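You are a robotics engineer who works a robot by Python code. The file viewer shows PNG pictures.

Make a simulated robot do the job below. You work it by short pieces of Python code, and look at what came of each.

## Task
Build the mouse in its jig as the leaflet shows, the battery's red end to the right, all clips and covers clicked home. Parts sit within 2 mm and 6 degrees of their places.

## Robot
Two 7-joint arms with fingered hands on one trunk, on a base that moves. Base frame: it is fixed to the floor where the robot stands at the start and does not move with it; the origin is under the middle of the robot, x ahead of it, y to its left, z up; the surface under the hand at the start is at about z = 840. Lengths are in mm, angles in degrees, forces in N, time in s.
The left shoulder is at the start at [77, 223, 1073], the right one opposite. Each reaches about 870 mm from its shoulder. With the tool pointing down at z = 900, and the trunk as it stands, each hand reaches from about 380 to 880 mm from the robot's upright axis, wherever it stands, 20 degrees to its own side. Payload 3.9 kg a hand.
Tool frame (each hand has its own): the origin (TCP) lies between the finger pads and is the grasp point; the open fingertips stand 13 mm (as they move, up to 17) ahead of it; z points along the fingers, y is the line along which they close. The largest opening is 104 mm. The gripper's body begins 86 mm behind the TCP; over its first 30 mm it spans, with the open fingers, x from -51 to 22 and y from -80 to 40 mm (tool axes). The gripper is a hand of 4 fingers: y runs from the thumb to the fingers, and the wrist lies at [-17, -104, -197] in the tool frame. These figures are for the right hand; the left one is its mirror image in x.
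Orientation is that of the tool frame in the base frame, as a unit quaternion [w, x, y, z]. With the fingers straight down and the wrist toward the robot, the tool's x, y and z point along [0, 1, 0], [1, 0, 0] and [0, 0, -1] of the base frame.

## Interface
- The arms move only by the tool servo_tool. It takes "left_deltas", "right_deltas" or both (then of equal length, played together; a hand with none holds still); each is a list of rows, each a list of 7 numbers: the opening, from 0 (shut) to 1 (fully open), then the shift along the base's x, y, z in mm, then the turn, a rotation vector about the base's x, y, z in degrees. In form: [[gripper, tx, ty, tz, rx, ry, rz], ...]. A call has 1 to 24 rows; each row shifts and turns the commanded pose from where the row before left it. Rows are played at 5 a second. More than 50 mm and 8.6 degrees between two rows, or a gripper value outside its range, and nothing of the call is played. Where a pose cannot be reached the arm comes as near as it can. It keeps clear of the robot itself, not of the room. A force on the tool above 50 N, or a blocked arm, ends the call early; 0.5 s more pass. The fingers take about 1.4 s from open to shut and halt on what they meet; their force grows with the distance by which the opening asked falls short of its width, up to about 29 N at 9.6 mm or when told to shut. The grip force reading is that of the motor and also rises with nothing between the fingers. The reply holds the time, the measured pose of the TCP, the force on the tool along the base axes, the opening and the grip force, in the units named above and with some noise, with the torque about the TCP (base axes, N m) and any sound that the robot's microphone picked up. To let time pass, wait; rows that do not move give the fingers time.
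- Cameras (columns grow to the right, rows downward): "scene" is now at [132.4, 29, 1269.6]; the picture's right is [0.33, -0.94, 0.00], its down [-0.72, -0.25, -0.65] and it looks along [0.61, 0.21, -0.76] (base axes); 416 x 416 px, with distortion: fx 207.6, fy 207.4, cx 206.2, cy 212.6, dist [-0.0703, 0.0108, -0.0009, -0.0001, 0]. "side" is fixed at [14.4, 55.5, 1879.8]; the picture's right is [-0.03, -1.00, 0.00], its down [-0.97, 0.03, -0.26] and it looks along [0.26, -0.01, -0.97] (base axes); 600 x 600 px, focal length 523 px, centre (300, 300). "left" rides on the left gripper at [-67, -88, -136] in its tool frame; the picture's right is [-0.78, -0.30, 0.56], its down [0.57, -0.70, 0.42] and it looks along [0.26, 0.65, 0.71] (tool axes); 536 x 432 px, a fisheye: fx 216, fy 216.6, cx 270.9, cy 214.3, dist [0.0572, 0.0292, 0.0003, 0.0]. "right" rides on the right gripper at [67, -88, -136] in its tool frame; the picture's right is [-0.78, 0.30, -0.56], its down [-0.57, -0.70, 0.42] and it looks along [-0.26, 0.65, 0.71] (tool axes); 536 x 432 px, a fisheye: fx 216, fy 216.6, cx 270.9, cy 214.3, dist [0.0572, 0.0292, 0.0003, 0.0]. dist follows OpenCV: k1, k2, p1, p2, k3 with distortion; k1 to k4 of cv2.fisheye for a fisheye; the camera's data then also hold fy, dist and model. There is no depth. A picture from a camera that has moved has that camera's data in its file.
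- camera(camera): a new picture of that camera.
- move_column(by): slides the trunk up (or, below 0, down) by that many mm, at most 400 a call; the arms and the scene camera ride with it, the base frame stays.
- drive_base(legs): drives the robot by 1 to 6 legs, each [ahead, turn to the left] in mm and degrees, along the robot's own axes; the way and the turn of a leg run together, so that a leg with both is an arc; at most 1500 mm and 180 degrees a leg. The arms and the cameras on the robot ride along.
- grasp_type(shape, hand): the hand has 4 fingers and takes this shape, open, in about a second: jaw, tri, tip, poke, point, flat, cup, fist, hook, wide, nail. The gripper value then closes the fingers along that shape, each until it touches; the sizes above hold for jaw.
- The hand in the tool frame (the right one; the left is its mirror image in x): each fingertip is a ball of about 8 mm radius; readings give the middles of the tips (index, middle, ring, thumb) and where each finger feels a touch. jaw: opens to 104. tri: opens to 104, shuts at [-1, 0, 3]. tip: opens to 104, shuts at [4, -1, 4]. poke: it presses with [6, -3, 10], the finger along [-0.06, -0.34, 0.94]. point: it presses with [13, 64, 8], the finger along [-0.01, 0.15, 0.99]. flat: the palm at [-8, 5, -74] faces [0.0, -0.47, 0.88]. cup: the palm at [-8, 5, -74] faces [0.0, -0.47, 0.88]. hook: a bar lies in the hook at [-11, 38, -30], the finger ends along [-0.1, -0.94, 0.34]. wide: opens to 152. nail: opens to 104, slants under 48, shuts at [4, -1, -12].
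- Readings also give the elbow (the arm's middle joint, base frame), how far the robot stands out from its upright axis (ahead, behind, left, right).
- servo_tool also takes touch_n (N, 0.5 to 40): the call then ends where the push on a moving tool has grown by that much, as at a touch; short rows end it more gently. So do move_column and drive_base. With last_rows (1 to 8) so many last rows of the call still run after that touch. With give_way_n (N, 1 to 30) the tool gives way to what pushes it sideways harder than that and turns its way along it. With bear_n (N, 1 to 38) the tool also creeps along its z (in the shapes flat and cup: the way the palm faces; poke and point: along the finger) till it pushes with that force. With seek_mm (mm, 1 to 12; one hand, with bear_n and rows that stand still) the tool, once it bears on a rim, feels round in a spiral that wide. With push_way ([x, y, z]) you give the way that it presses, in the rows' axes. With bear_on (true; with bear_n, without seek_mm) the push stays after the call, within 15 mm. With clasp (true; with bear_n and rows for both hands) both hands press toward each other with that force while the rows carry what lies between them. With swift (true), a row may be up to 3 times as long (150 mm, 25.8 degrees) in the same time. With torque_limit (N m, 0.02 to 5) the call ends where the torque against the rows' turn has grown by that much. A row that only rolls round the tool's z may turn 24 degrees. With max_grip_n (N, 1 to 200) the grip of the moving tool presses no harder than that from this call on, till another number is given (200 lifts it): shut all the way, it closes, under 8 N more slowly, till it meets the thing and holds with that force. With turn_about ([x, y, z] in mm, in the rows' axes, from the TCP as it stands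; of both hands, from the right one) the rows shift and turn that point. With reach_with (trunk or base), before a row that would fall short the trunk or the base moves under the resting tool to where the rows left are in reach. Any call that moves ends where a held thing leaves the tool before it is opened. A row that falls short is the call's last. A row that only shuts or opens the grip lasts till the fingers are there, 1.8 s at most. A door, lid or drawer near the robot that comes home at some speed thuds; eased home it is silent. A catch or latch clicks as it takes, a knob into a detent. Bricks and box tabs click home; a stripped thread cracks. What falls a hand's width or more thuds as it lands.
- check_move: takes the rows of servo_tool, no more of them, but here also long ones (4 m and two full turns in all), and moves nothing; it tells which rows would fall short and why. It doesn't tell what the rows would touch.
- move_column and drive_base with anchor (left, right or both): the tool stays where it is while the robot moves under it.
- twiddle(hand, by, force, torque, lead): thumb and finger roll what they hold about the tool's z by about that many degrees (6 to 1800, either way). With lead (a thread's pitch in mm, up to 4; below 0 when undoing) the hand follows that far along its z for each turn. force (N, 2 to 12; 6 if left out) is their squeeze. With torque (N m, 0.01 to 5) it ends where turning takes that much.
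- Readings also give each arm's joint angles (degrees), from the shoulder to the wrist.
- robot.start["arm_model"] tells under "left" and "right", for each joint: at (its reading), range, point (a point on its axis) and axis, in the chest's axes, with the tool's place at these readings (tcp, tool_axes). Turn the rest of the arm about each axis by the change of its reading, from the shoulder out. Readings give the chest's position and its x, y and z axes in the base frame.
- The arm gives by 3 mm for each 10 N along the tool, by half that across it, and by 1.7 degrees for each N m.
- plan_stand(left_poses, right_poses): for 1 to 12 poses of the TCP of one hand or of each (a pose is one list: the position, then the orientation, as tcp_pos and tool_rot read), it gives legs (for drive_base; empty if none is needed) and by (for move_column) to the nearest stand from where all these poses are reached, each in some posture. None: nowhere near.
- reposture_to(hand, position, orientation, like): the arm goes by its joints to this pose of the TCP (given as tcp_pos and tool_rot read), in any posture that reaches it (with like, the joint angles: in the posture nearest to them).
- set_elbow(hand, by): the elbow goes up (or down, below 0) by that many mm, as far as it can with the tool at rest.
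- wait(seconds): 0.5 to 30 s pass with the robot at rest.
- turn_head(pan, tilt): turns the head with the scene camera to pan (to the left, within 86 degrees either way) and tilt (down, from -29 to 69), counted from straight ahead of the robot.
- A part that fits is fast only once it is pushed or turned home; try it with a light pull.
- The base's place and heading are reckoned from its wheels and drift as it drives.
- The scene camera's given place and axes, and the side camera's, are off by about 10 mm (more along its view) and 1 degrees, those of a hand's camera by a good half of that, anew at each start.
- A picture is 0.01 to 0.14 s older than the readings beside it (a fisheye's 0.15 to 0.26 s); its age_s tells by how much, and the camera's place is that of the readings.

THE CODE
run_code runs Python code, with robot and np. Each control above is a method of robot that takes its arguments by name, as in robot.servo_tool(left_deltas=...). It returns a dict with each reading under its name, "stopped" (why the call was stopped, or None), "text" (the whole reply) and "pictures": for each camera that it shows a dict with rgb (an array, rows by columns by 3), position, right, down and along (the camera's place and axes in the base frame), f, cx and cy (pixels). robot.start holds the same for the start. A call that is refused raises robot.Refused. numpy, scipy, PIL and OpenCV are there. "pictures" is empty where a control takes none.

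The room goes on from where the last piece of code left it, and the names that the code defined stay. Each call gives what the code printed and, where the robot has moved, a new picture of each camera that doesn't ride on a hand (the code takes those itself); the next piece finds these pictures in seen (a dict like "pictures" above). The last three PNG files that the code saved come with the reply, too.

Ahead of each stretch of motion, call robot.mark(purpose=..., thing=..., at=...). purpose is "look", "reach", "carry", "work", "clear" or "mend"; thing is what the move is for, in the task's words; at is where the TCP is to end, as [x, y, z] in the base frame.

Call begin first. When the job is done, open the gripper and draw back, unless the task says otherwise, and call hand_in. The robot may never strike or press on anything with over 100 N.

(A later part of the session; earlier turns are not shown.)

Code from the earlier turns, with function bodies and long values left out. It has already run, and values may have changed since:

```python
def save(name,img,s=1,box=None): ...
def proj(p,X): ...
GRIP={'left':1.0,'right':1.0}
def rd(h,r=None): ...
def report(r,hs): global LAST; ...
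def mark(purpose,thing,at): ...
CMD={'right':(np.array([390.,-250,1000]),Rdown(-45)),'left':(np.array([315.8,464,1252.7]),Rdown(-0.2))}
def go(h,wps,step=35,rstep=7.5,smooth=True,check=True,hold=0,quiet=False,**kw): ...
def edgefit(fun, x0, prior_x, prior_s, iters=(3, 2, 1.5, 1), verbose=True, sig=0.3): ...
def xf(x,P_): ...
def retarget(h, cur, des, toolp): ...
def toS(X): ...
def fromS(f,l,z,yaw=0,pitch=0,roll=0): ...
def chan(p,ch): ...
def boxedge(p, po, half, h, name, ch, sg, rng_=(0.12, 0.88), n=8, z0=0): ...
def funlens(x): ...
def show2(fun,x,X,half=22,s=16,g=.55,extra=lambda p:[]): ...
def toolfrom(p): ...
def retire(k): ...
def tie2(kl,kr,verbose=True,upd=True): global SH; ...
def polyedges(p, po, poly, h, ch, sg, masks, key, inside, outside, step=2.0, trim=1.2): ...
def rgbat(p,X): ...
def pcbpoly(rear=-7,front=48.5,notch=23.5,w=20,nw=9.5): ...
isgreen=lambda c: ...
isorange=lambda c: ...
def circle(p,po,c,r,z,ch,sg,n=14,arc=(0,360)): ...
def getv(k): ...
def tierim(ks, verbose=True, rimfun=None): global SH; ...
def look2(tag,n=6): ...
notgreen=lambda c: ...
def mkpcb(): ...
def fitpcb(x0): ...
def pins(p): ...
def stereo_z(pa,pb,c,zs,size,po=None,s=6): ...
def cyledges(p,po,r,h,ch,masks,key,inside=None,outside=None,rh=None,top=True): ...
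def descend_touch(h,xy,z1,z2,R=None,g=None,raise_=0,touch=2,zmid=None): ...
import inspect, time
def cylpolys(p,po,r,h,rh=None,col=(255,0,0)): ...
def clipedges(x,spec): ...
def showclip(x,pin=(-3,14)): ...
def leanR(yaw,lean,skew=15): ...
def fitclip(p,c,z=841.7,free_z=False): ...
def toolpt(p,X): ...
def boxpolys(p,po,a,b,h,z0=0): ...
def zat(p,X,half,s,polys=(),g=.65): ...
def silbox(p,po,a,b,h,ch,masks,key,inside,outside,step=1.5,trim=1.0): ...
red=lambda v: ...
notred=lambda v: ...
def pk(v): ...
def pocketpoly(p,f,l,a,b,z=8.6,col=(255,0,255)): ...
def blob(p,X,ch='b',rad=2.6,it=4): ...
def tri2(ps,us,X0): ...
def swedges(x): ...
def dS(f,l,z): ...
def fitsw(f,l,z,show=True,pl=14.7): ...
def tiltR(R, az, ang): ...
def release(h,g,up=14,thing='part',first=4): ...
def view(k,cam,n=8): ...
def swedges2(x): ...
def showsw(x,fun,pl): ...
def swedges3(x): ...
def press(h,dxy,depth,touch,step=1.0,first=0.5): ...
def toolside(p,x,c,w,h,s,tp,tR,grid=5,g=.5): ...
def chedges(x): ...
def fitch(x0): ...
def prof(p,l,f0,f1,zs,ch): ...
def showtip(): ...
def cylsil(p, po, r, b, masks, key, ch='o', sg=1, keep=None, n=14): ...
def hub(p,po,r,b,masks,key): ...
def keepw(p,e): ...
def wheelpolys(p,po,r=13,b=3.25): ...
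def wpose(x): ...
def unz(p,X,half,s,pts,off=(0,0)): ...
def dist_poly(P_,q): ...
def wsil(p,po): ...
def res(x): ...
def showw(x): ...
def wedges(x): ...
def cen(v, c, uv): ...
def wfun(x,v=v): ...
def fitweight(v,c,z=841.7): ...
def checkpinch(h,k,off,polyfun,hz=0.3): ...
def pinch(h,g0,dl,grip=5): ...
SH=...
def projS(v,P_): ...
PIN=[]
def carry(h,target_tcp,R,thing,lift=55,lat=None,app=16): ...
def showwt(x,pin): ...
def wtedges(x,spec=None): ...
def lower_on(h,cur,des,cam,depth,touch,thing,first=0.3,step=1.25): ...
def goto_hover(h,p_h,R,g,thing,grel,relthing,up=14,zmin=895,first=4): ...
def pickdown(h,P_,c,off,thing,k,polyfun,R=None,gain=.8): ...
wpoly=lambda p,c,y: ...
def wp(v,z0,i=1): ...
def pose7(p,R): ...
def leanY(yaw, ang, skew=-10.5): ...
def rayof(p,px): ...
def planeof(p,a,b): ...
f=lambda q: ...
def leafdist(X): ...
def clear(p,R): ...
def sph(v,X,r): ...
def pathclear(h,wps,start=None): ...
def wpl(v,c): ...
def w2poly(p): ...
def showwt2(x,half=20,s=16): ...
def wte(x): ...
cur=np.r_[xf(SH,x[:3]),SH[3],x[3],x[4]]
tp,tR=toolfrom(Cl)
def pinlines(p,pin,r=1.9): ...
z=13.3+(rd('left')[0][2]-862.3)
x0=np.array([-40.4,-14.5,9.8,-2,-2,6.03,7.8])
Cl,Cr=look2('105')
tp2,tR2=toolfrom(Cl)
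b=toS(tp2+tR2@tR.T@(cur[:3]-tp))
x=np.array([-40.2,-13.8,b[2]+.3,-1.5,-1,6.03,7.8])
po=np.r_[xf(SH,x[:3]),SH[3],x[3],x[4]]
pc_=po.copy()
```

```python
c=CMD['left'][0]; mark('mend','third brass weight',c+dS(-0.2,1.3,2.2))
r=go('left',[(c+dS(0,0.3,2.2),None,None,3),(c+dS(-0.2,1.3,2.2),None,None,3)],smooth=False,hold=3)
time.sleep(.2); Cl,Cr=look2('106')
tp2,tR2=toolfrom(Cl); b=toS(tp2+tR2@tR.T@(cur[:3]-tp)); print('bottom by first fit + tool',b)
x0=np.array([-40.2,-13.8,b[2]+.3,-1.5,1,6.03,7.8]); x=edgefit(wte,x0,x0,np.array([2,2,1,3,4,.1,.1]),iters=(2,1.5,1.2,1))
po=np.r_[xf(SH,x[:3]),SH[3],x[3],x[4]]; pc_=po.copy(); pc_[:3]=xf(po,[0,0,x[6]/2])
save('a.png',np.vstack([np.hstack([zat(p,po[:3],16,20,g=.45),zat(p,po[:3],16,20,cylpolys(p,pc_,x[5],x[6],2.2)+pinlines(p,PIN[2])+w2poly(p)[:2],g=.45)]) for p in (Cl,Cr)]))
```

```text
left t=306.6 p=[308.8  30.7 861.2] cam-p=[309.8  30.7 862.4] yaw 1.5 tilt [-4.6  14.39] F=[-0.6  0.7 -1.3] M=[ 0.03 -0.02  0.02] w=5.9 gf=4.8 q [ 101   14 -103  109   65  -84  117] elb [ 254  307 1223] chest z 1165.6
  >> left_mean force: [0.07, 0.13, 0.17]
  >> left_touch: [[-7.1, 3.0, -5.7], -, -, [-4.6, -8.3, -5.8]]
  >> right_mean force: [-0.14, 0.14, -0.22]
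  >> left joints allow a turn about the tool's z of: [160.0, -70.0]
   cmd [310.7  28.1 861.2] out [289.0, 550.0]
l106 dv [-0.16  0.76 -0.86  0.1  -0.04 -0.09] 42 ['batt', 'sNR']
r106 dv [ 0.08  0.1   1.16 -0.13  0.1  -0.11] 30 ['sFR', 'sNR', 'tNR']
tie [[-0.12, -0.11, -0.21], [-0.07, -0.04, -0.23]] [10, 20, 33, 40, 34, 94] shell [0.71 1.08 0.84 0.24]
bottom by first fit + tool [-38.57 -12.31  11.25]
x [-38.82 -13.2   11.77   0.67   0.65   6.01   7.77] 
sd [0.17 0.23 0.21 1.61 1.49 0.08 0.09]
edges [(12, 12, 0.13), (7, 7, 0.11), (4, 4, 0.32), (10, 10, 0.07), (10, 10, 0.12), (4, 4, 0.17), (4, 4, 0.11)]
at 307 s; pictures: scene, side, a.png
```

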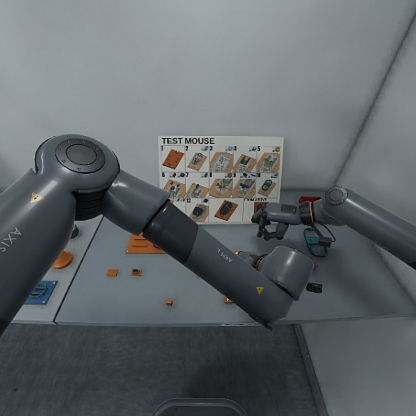

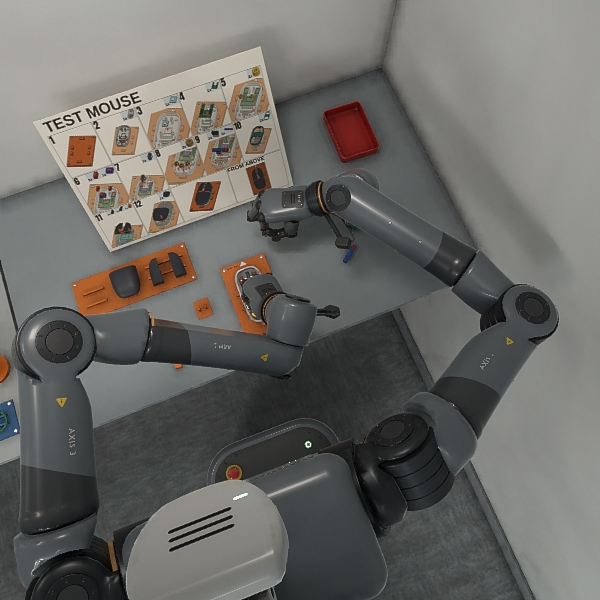

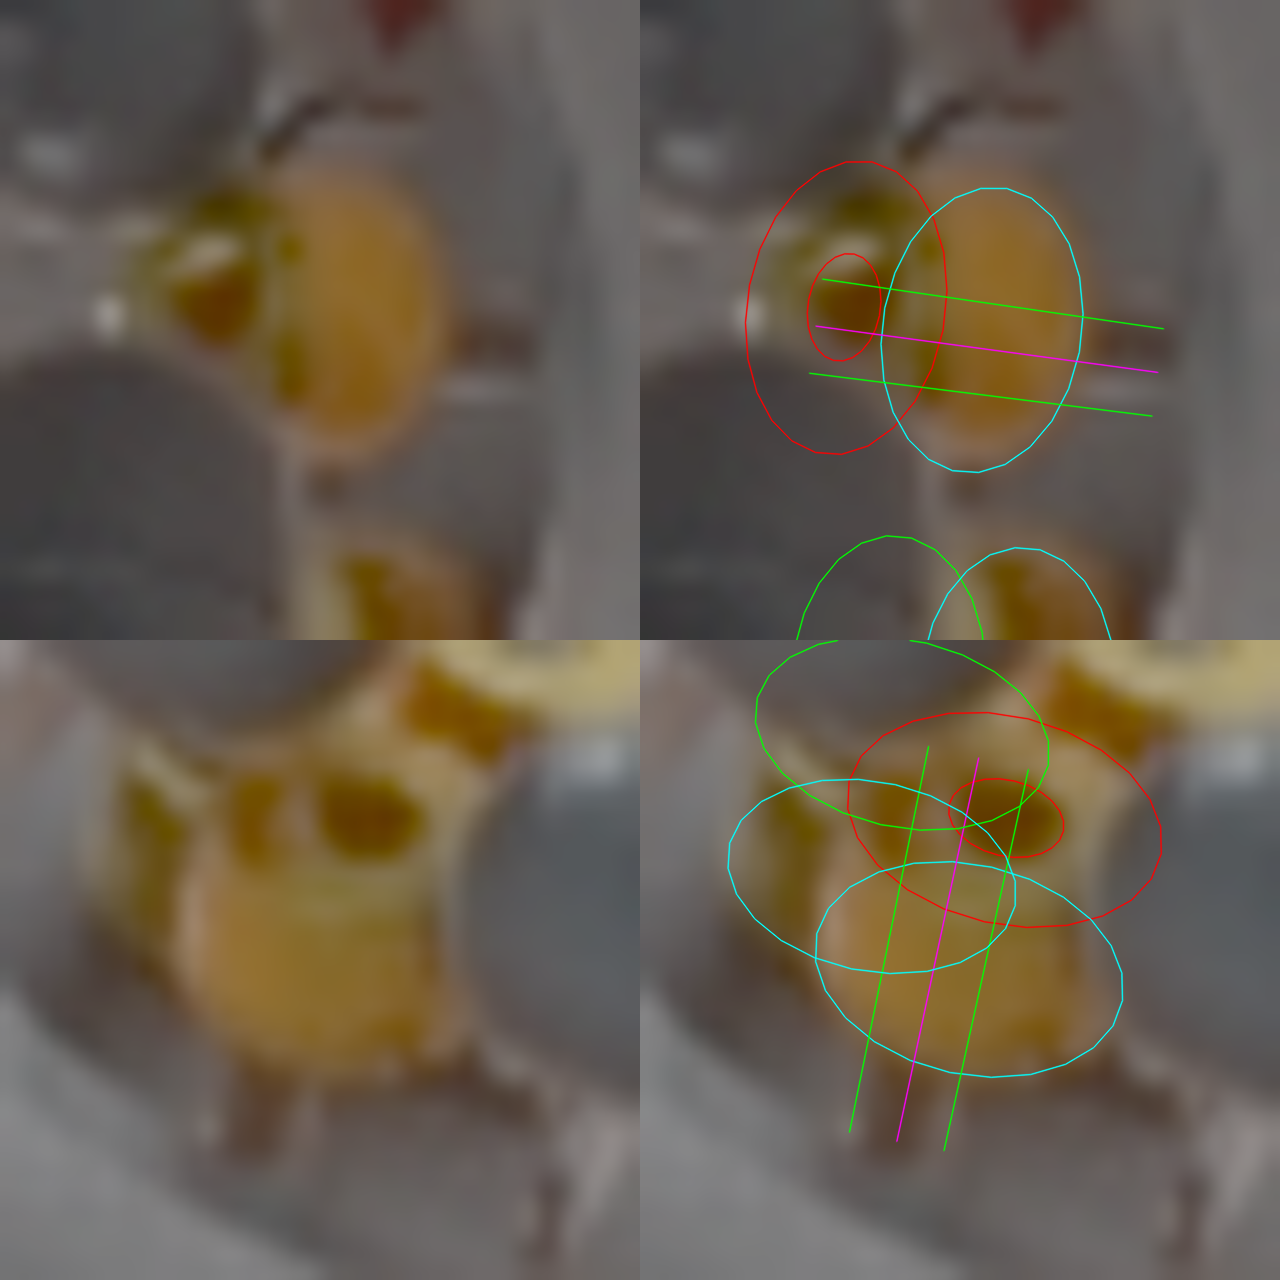

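```python
def dippts(tp,tR,r=8.,y=24.5,z=-14.7,xs=(-18.5,-14,-9,-4,0.5)):
    a=np.radians(np.arange(0,361,10)); return [np.array([tp+tR@np.array([xx,y+r*np.sin(t),z+r*np.cos(t)]) for t in a]) for xx in xs]
for name,(a_,b_) in {'now':(tp2,tR2)}.items():
    for ring in dippts(a_,b_):
        S_=np.array([toS(q) for q in ring]); i=S_[:,2].argmin()
        inc=np.hypot(S_[:,0]+3,S_[:,1]+14)<5.5
        print(np.round(S_[i],1),'over clip min z',np.round(S_[inc,2].min(),1) if inc.any() else None)
ims=[]
for p in (Cl,Cr):
    pol=[(proj(p,ring),(255,0,0)) for ring in dippts(tp2,tR2,xs=(-18.5,0.5))]+cylpolys(p,np.r_[xf(SH,[-3,-14,11]),0,0,0],5.3,6.6,None,(0,255,0))
    X=fromS(-15,-18,16)[:3]; ims.append(np.hstack([zat(p,X,32,10,g=.5),zat(p,X,32,10,pol,g=.5)]))
save('a.png',np.vstack(ims))
```

```text
[-11.1 -24.7  12.4] over clip min z None
[-11.  -20.3  13.6] over clip min z None
[-10.9 -15.5  14.8] over clip min z 15.1
[-10.8 -10.6  16.1] over clip min z 16.8
[-10.7  -6.3  17.2] over clip min z 25.7
at 307 s; pictures: a.png
```

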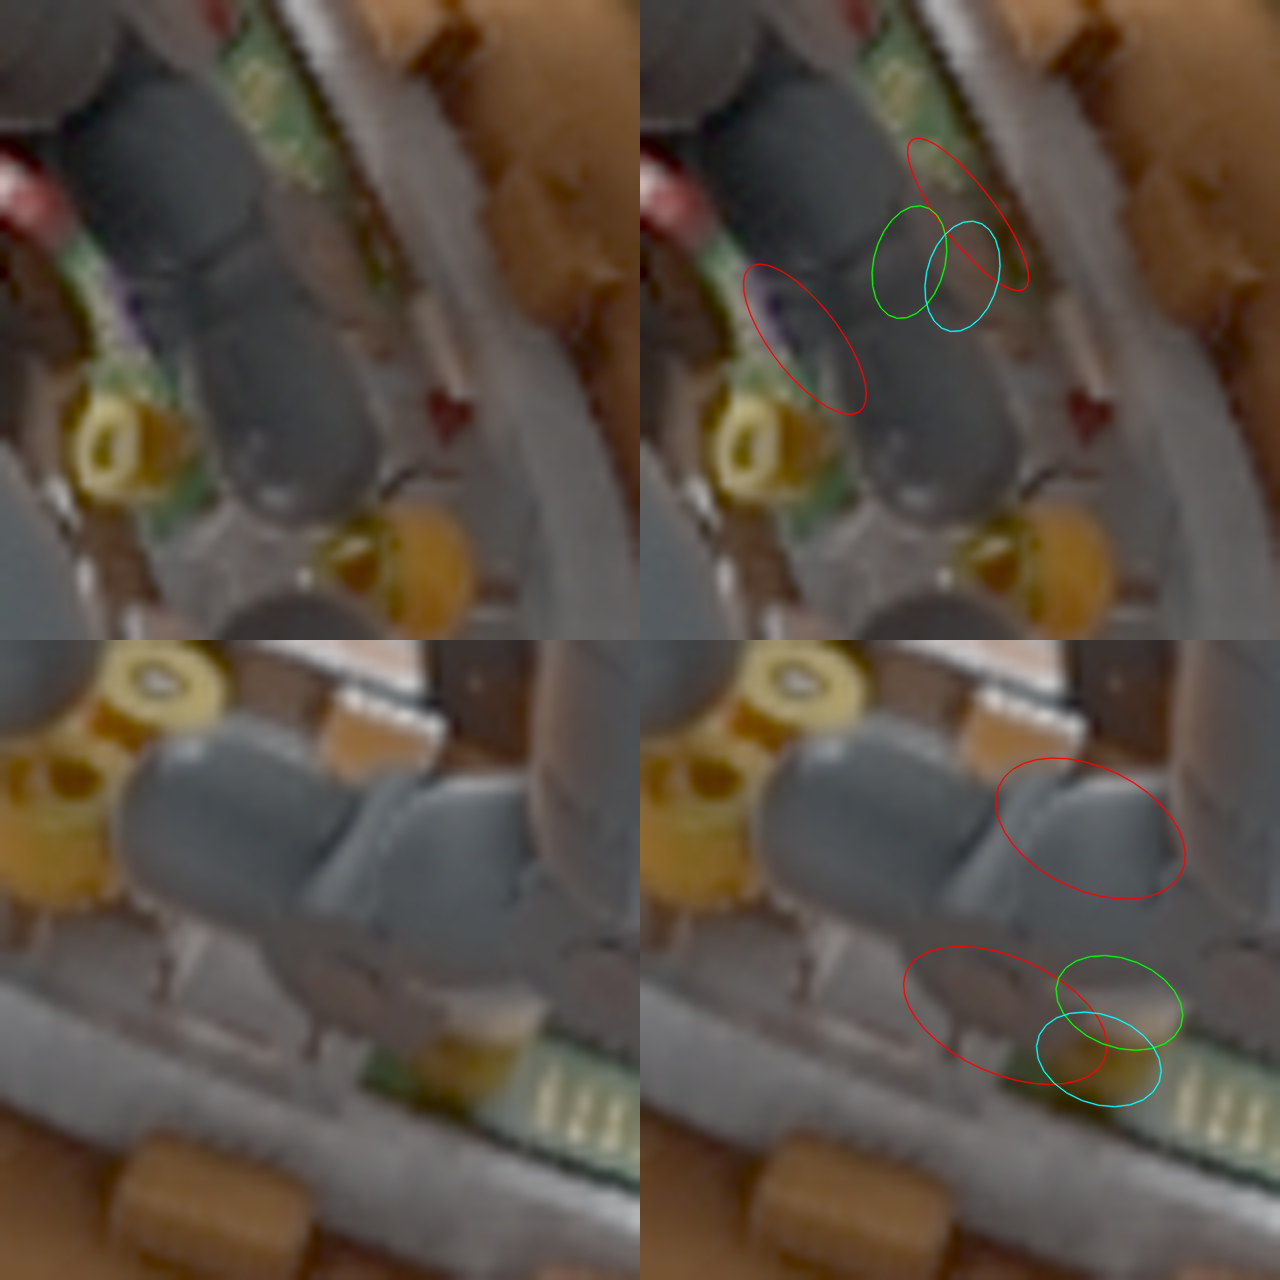

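```python
cur3=np.r_[xf(SH,x[:3]),SH[3],x[3],x[4]]; bt=tR2.T@(cur3[:3]-tp2); print('bottom in tool',np.round(bt,2))
des=fromS(PIN[2][0],PIN[2][1],12.0,-25,-1.3,0)
p1,R1=retarget('left',cur3,des,tp2); print(np.round(p1-CMD['left'][0],2))
mark('carry','third brass weight',p1); r=go('left',[(p1,R1,None,3)],rstep=6.5,hold=3)
time.sleep(.2); Cl,Cr=look2('107')
tp2,tR2=toolfrom(Cl); b=toS(tp2+tR2@bt); print('bottom by tool',b)
def wte(x):
    po=np.r_[xf(SH,x[:3]),SH[3],x[3],x[4]]; r,h=x[5],x[6]; out=[]
    azs=[np.degrees(np.arctan2(*(toS(p['position'])-x[:3])[[1,0]])) for p in (Cl,Cr)]
    a=azs[0]
    out+=[circle(Cl,po,(0,0),r,0,'w',-1,12,(a-60,a+95)),circle(Cl,po,(0,0),r,h,'y',1,7,(a-20,a+65)),circle(Cl,po,(0,0),r,h,'w',-1,4,(a+160,a+200))]
    a=azs[1]
    out+=[circle(Cr,po,(0,0),r,0,'y',-1,8,(a-75,a+5))]
    for s_,z0,z1,p,a,ch in [(-1,.1,.7,Cr,azs[1],'y'),(1,.1,.5,Cl,azs[0],'w')]:
        aa=np.radians(a+90*s_); o=np.array([np.cos(aa),np.sin(aa),0]); q=r*o+np.outer(np.linspace(z0,z1,4)*h,[0,0,1]); out.append((p,xf(po,q),xf(po,q+o),xf(po,q+[0,0,1]),ch,-1))
    return out
x0=np.r_[b,-1.2,.5,6.01,7.78]; x=edgefit(wte,x0,x0,np.array([1,1,1,1.5,1.5,.05,.05]),iters=(2,1.5,1.2,1))
def showpin(x):
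    po=np.r_[xf(SH,x[:3]),SH[3],x[3],x[4]]; pc_=po.copy(); pc_[:3]=xf(po,[0,0,x[6]/2])
    save('a.png',np.vstack([np.hstack([zat(p,po[:3],16,20,g=.45),zat(p,po[:3],16,20,cylpolys(p,pc_,x[5],x[6],2.2)+pinlines(p,PIN[2])+w2poly(p)[:2],g=.45)]) for p in (Cl,Cr)]))
showpin(x)
```

```text
bottom in tool [-8.09 -3.13 -1.16]
[ 1.78 -2.44  0.25]
left t=308.5 p=[308.7  27.9 862.4] cam-p=[309.   27.3 861.6] yaw -23.5 tilt [ 3.43 13.98] F=[-1.6  0.7  0.5] M=[ 0.03  0.01 -0.03] w=5.2 gf=4.9 q [ 104   21 -108  117   50  -71  104] elb [ 257  336 1242] chest z 1163.1
  >> left_mean force: [0.09, 0.12, -0.1]
  >> left_touch: [[-7.1, 3.4, -5.8], -, -, [-5.1, -8.4, -5.0]]
  >> right_mean force: [0.08, -0.16, 0.12]
  >> left joints allow a turn about the tool's z of: [60.0, -90.0]
   cmd [312.5  25.7 861.4] out [284.0, 550.0]
l107 dv [ 0.67  1.24  0.69 -0.02 -0.09  0.23] 17 ['batt', 'sNL', 'sNR']
r107 dv [ 0.03  0.23  1.25 -0.14  0.09 -0.09] 30 ['sFR', 'sNR', 'tNR']
tie [[-0.02, 0.13, 0.02], [0.01, 0.21, -0.24]] [5, 35, 35, 93] shell [0.71 0.91 0.84 0.34]
bottom by tool [-42.27 -13.38  12.6 ]
x [-42.   -13.41  12.31  -0.93   0.33   6.     7.78] 
sd [0.2  0.16 0.27 1.25 1.24 0.05 0.05]
edges [(12, 12, 0.12), (7, 7, 0.13), (2, 4, 0.63), (6, 8, 0.24), (3, 4, 0.2), (4, 4, 0.01)]
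at 309 s; pictures: scene, side, a.png
```

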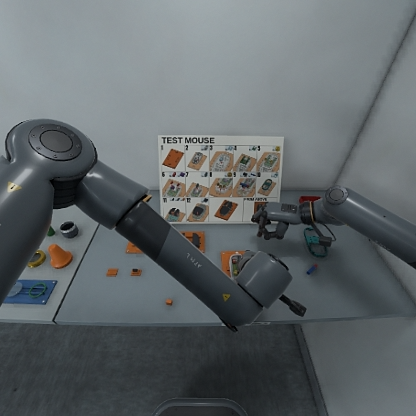

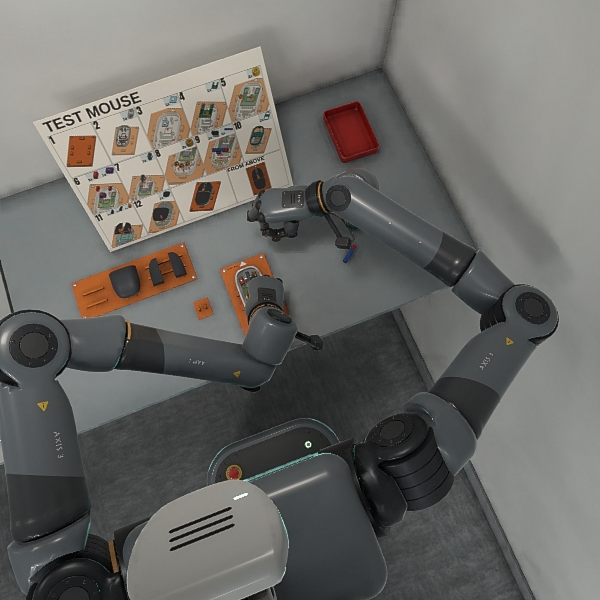

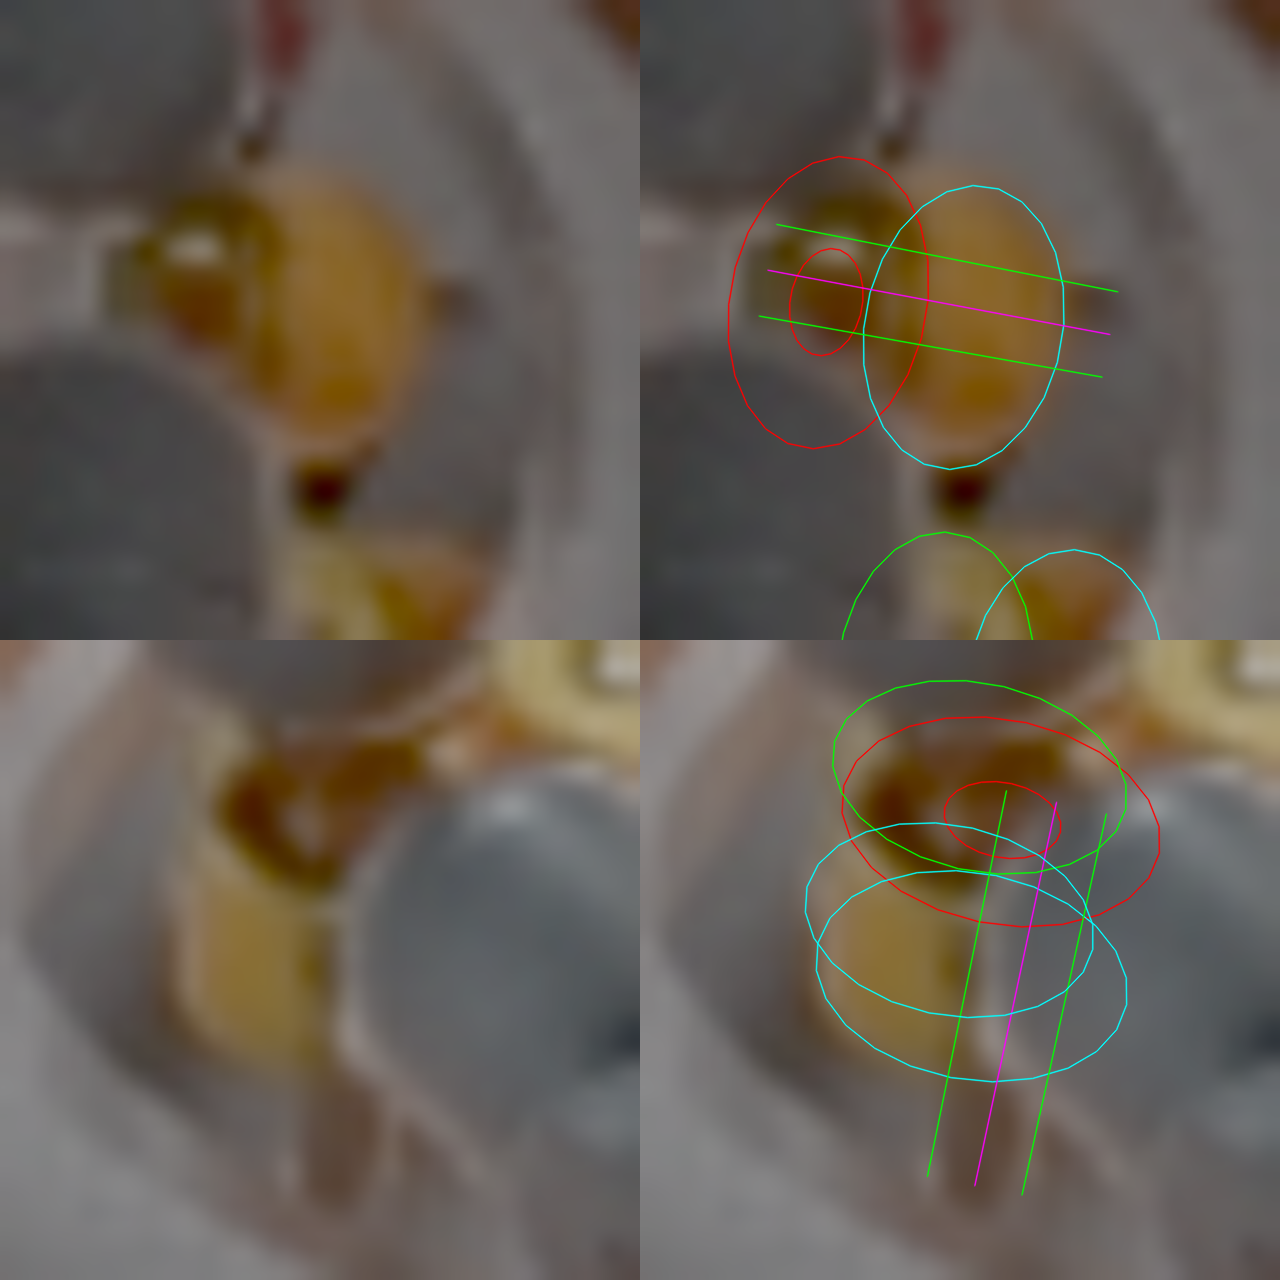

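```python
c=CMD['left'][0]; p1=c+dS(1.8,-0.25,-0.8); mark('carry','third brass weight',p1); r=go('left',[(p1,None,None,3)],smooth=False,hold=3)
time.sleep(.2); Cl,Cr=look2('108')
tp2,tR2=toolfrom(Cl); b=toS(tp2+tR2@bt); print('bottom by tool',b)
x0=np.r_[b,-1.2,.5,6.01,7.78]; x=edgefit(wte,x0,x0,np.array([1,1,1,1.5,1.5,.05,.05]),iters=(2,1.5,1.2,1)); showpin(x)
```

```text
left t=309.4 p=[312.4  28.6 861.1] cam-p=[312.8  29.8 862. ] yaw -23.6 tilt [ 3.5  14.12] F=[-0.6 -0.2 -0.6] M=[-0.02 -0.    0.03] w=5.2 gf=4.8 q [ 103   21 -109  117   50  -71  104] elb [ 257  335 1239] chest z 1163.0
  >> left_mean force: [0.02, 0.18, 0.09]
  >> left_touch: [[-7.1, 2.6, -6.0], -, -, [-6.0, -8.1, -5.4]]
  >> right_mean force: [0.45, -0.15, 0.07]
  >> left joints allow a turn about the tool's z of: [60.0, -90.0]
   cmd [314.3  25.5 860.6] out [284.0, 550.0]
l108 dv [-0.7  -1.31 -0.04  0.01 -0.01  0.  ] 16 ['batt', 'sNL', 'sNR']
r108 dv [ 0.1   0.14  1.14 -0.13  0.1  -0.09] 30 ['sFR', 'sNR', 'tNR']
tie [[-0.07, 0.11, -0.08], [0.02, 0.03, -0.23]] [5, 35, 35, 91] shell [0.73 0.84 0.84 0.37]
bottom by tool [-39.91 -13.8   12.04]
x [-39.54 -13.47  11.53  -0.98  -0.18   6.     7.78] 
sd [0.16 0.15 0.19 1.24 1.33 0.05 0.05]
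edges [(12, 12, 0.12), (7, 7, 0.44), (4, 4, 0.24), (8, 8, 0.12), (4, 4, 0.11), (4, 4, 0.02)]
at 309 s; pictures: scene, side, a.png
```

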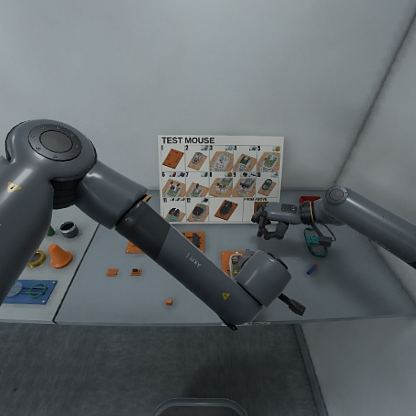

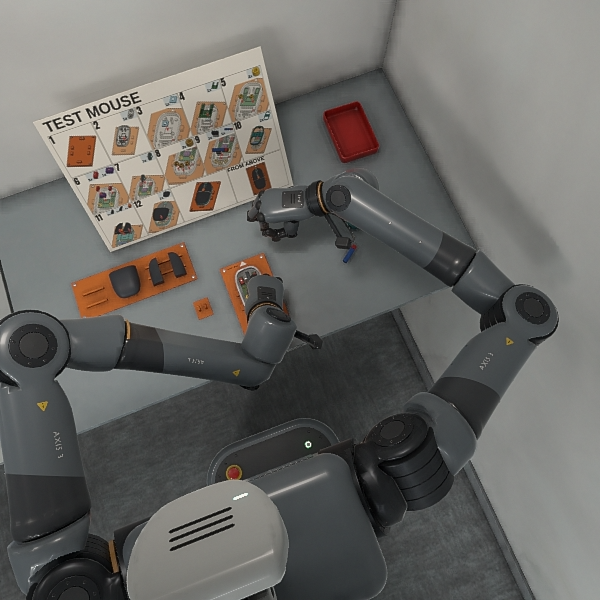

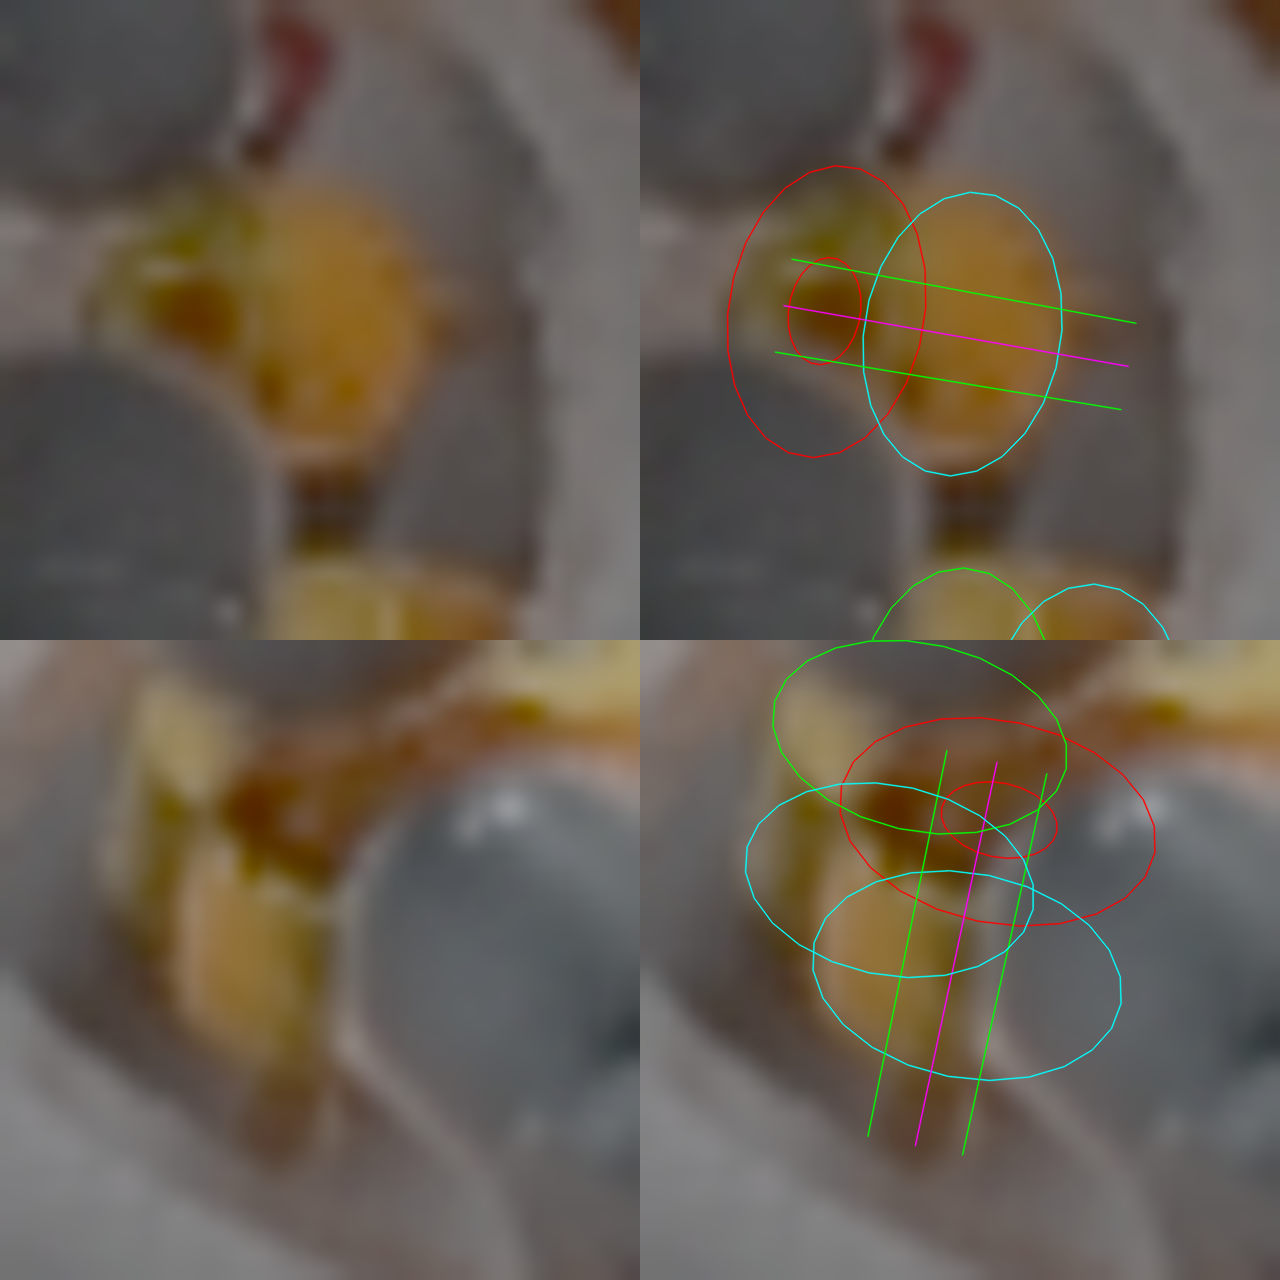

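```python
mark('carry','third brass weight',CMD['left'][0]-[0,0,6])
r=press('left',(-0.3,0.0),10,2.5,step=1.1,first=0.4)
time.sleep(.2); Cl,Cr=look2('109')
tp2,tR2=toolfrom(Cl); b=toS(tp2+tR2@bt); print('bottom by tool',b)
x=np.r_[PIN[2][:2],b[2]-.3,-1,0,6.01,7.78]; showpin(x)
```

```text
left t=311.3 p=[311.4  27.9 857.8] cam-p=[311.9  27.5 857.3] yaw -23.5 tilt [ 3.45 13.93] F=[ 0.5 -0.2  1.3] M=[-0.03 -0.01  0.  ] w=5.2 gf=4.8 q [ 103   20 -109  116   50  -71  104] elb [ 258  335 1238] chest z 1163.0
  >> left_touch: [[-6.8, 2.5, -7.5], -, -, [-5.3, -7.8, -5.3]]
  >> left joints allow a turn about the tool's z of: [60.0, -90.0]
  >> stopped in row 7 (left hand): the force on the tool changed by as much as was asked; the commanded pose now lies on the row's line, as far along as the tool got
  STOPPED: stopped in row 7 (left hand): the force on the tool changed by as much as was asked; the commanded pose now lies on the row's line, as far along as the tool got
   cmd [311.4  27.9 857.8] out [284.0, 550.0]
sank -3.3
l109 dv [-0.51  0.22  1.26  0.01  0.01 -0.01] 18 ['sNL', 'sNR']
r109 dv [ 0.12 -0.09  0.99 -0.12  0.1  -0.11] 30 ['sFR', 'sNR', 'tNR']
tie [[-0.3, 0.33, -0.39], [0.03, -0.22, 0.14]] [6, 33, 32, 84] shell [0.87 0.78 0.84 0.34]
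bottom by tool [-40.94 -14.23   8.34]
at 311 s; pictures: scene, side, a.png
```

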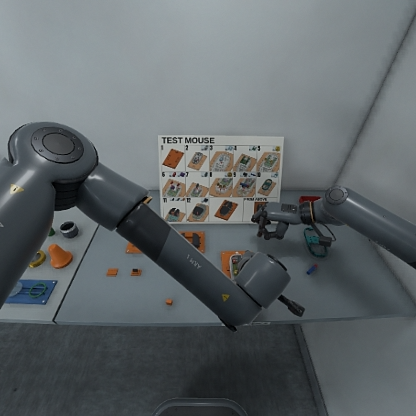

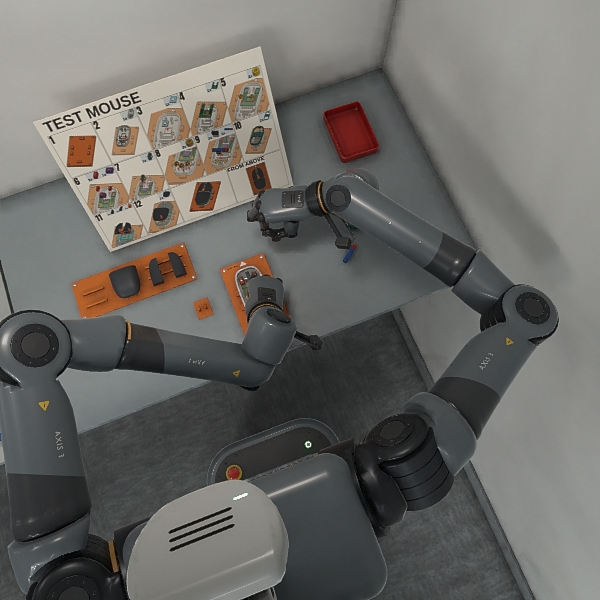

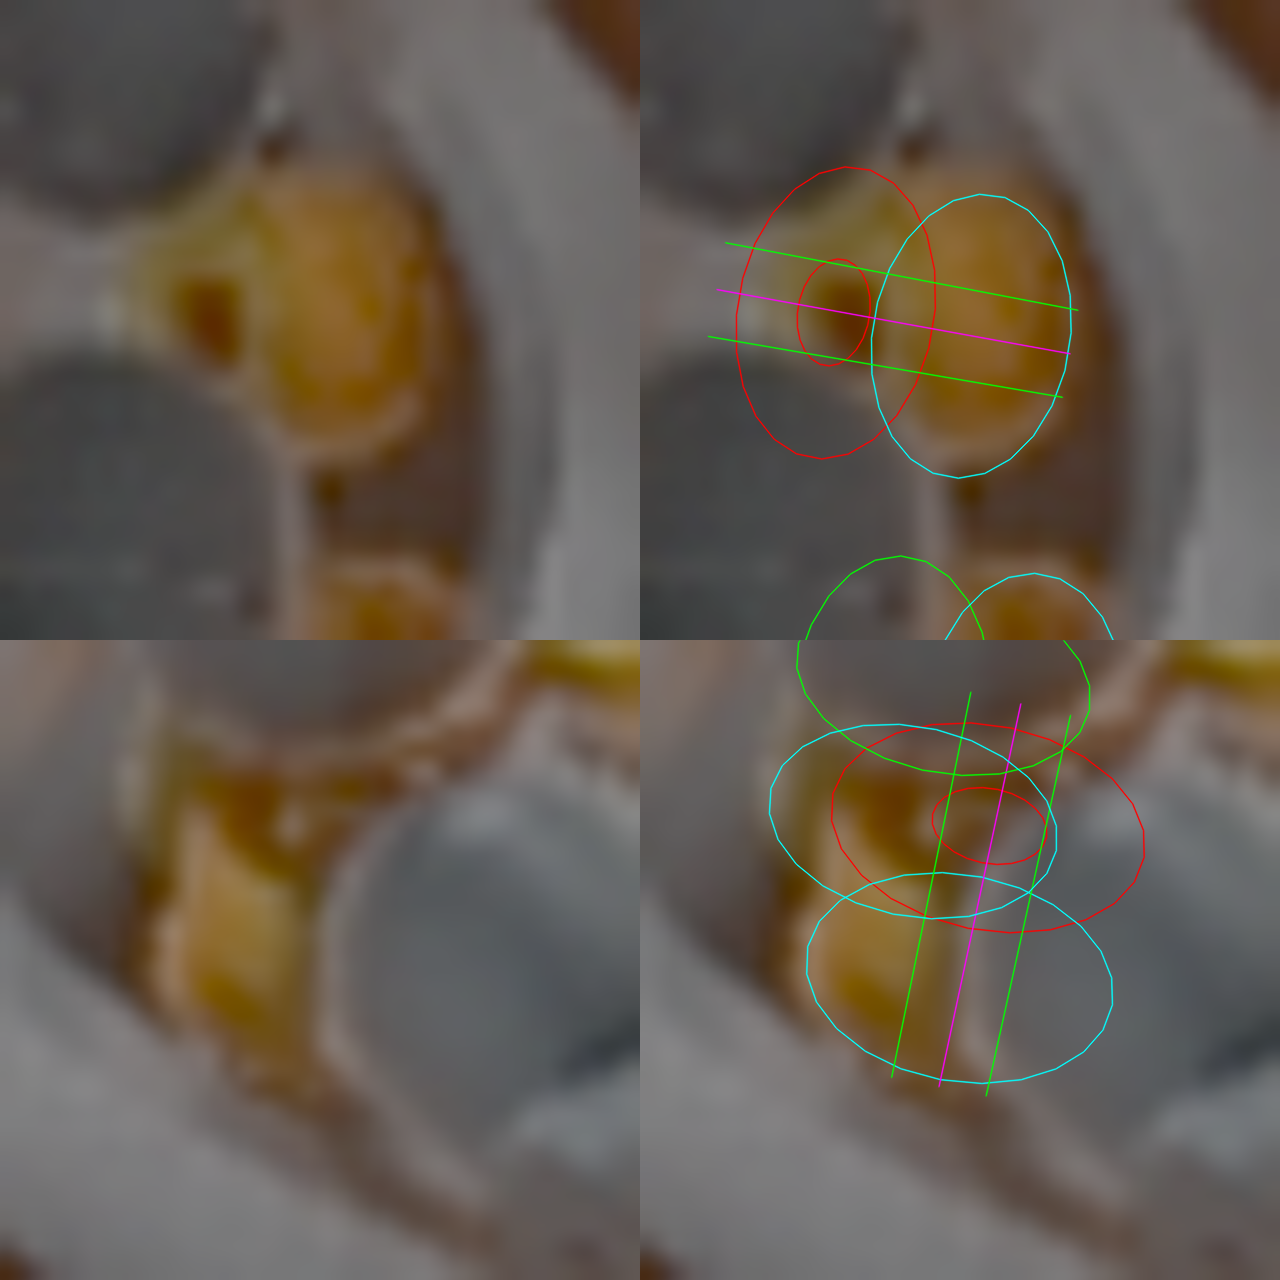

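```python
x0=np.r_[b+[0,0,.3],-2,0,6.01,7.78]; x=edgefit(wte,x0,x0,np.array([1,1,1,5,5,.05,.05]),iters=(2,1.5,1.2,1)); showpin(x)
ims=[]
for p in (Cl,Cr):
    pol=[(proj(p,ring),(255,0,0)) for ring in dippts(tp2,tR2,xs=(-18.5,0.5))]
    X=fromS(-28,-22,14)[:3]; ims.append(np.hstack([zat(p,X,36,9,g=.5),zat(p,X,36,9,pol,g=.5)]))
save('b.png',np.vstack(ims))
for ring in dippts(tp2,tR2):
    S_=np.array([toS(q) for q in ring]); print(np.round(S_[S_[:,2].argmin()],1))
```

```text
x [-40.4  -14.16   7.65  -0.03  -4.49   5.99   7.77] 
sd [0.2  0.18 0.23 2.48 2.22 0.05 0.05]
edges [(12, 12, 0.17), (5, 7, 0.22), (4, 4, 0.39), (4, 8, 0.09), (4, 4, 0.08), (4, 4, 0.02)]
[-20.7 -36.4  10. ]
[-18.8 -32.4  11.1]
[-16.7 -28.1  12.3]
[-14.6 -23.7  13.5]
[-12.7 -19.8  14.6]
at 311 s; pictures: a.png, b.png
```

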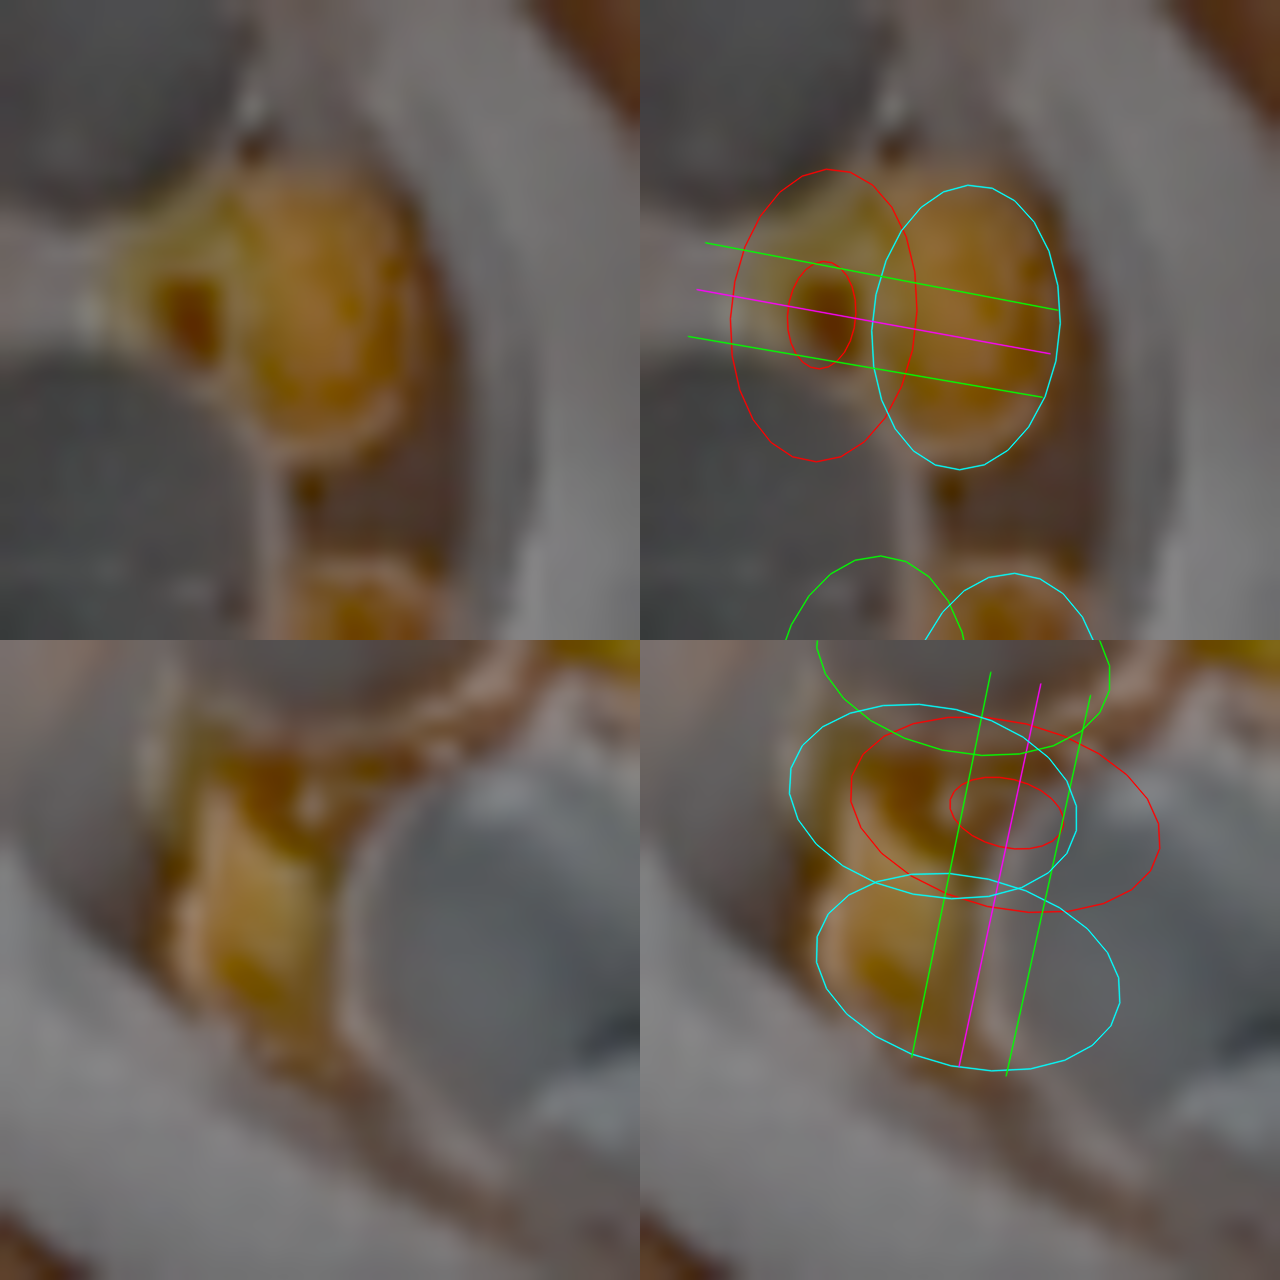

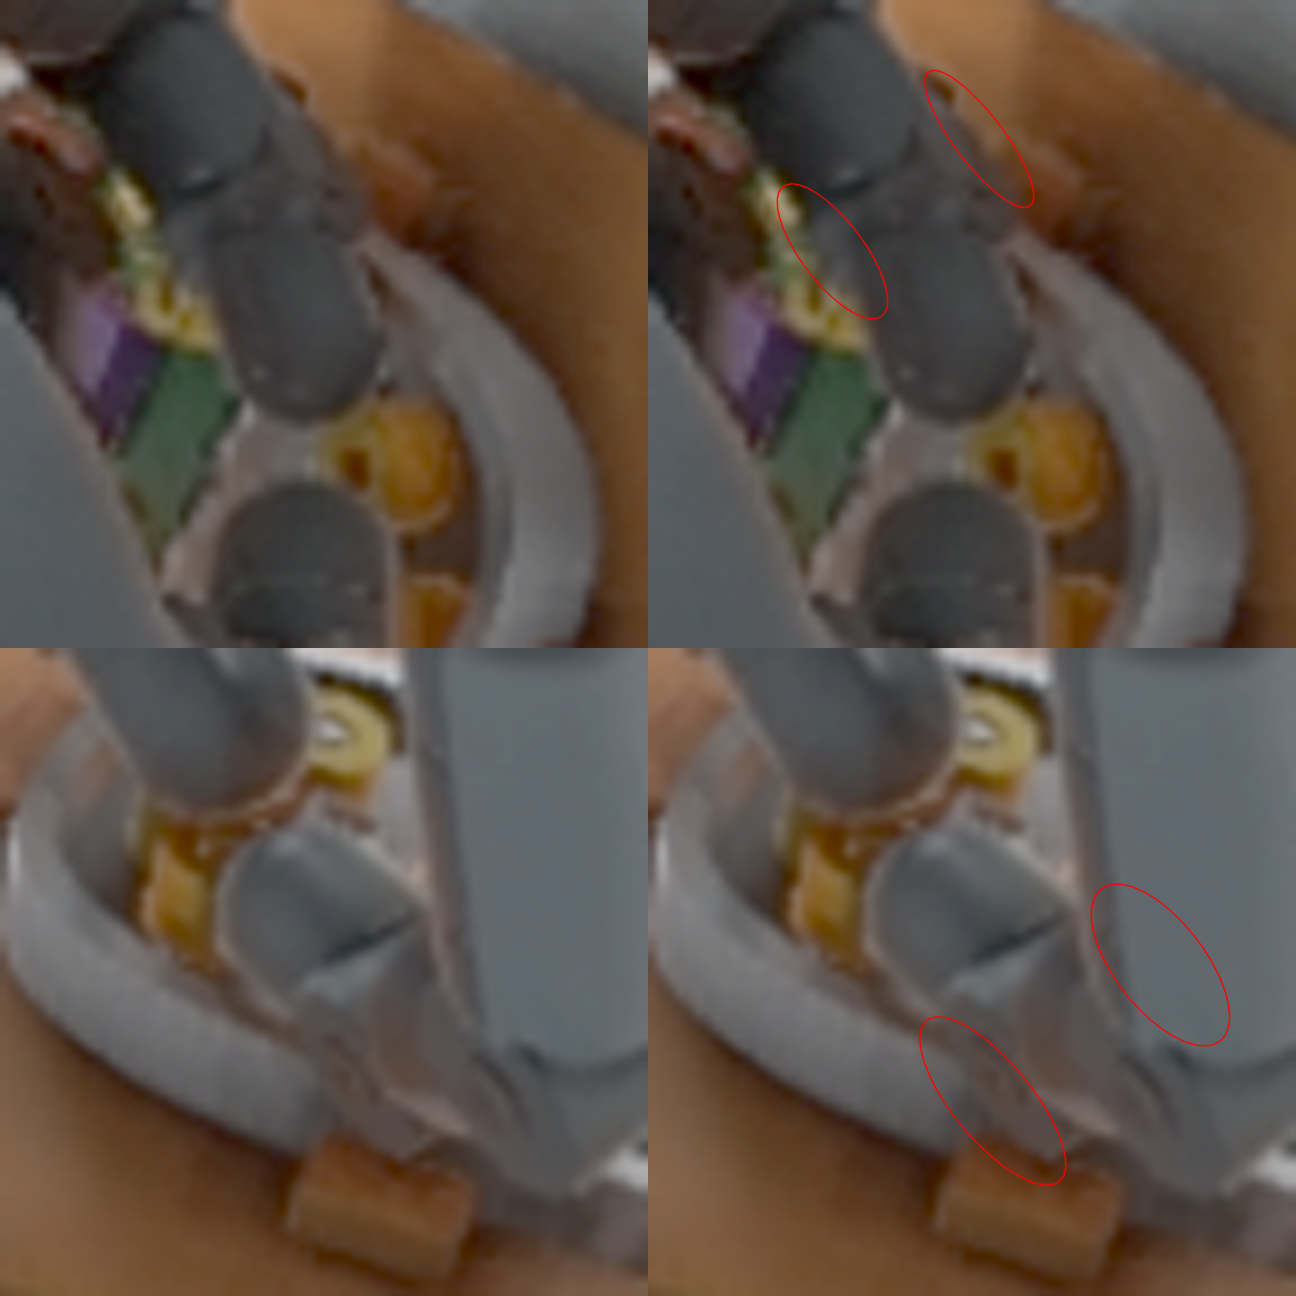

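```python
c=CMD['left'][0].copy(); mark('clear','third brass weight',c+[0,0,24])
rows=[[0.10,0,0,0,0,0,0],[0.10,0,0,3,0,0,0],[0.12,0,0,9,0,0,0],[0.14,0,0,12,0,0,0]]
r=robot.servo_tool(left_deltas=rows); GRIP['left']=0.14; CMD['left']=(c+[0,0,24],CMD['left'][1]); report(r,['left'])
time.sleep(.5); Cl,Cr=look2('110')
def wall_(p,z0=2): 
    out=[]
    for pn in PIN: out+=cylpolys(p,np.r_[xf(SH,[*pn[:2],z0+3.9]),SH[3],0,0],6.0,7.8,2.2)
    return out
X=fromS(-42,-3,7)[:3]
save('a.png',np.vstack([np.hstack([zat(p,X,26,13,g=.55),zat(p,X,26,13,wall_(p),g=.55)]) for p in (Cl,Cr)]))
```

```text
left t=313.0 p=[311.7  29.1 880.8] cam-p=[312.3  28.  882.2] yaw -23.6 tilt [ 3.64 14.05] F=[ 0.1 -0.1  0.5] M=[ 0.    0.   -0.01] w=13.9 gf=0.0 q [ 105   23 -106  118   52  -72  102] elb [ 255  341 1251] chest z 1163.0
  >> left joints allow a turn about the tool's z of: [60.0, -90.0]
l110 dv [-0.44  1.09 -1.7   0.01  0.06  0.  ] 18 ['batt', 'sNL', 'sNR']
r110 dv [ 0.21  0.2   1.29 -0.14  0.11 -0.09] 30 ['sFR', 'sNR', 'tNR']
tie [[-0.74, 0.19, 0.43], [0.26, 0.08, -0.36]] [44, 58, 51, 65, 129] shell [1.1  0.64 0.84 0.24]
at 313 s; pictures: scene, side, a.png
```

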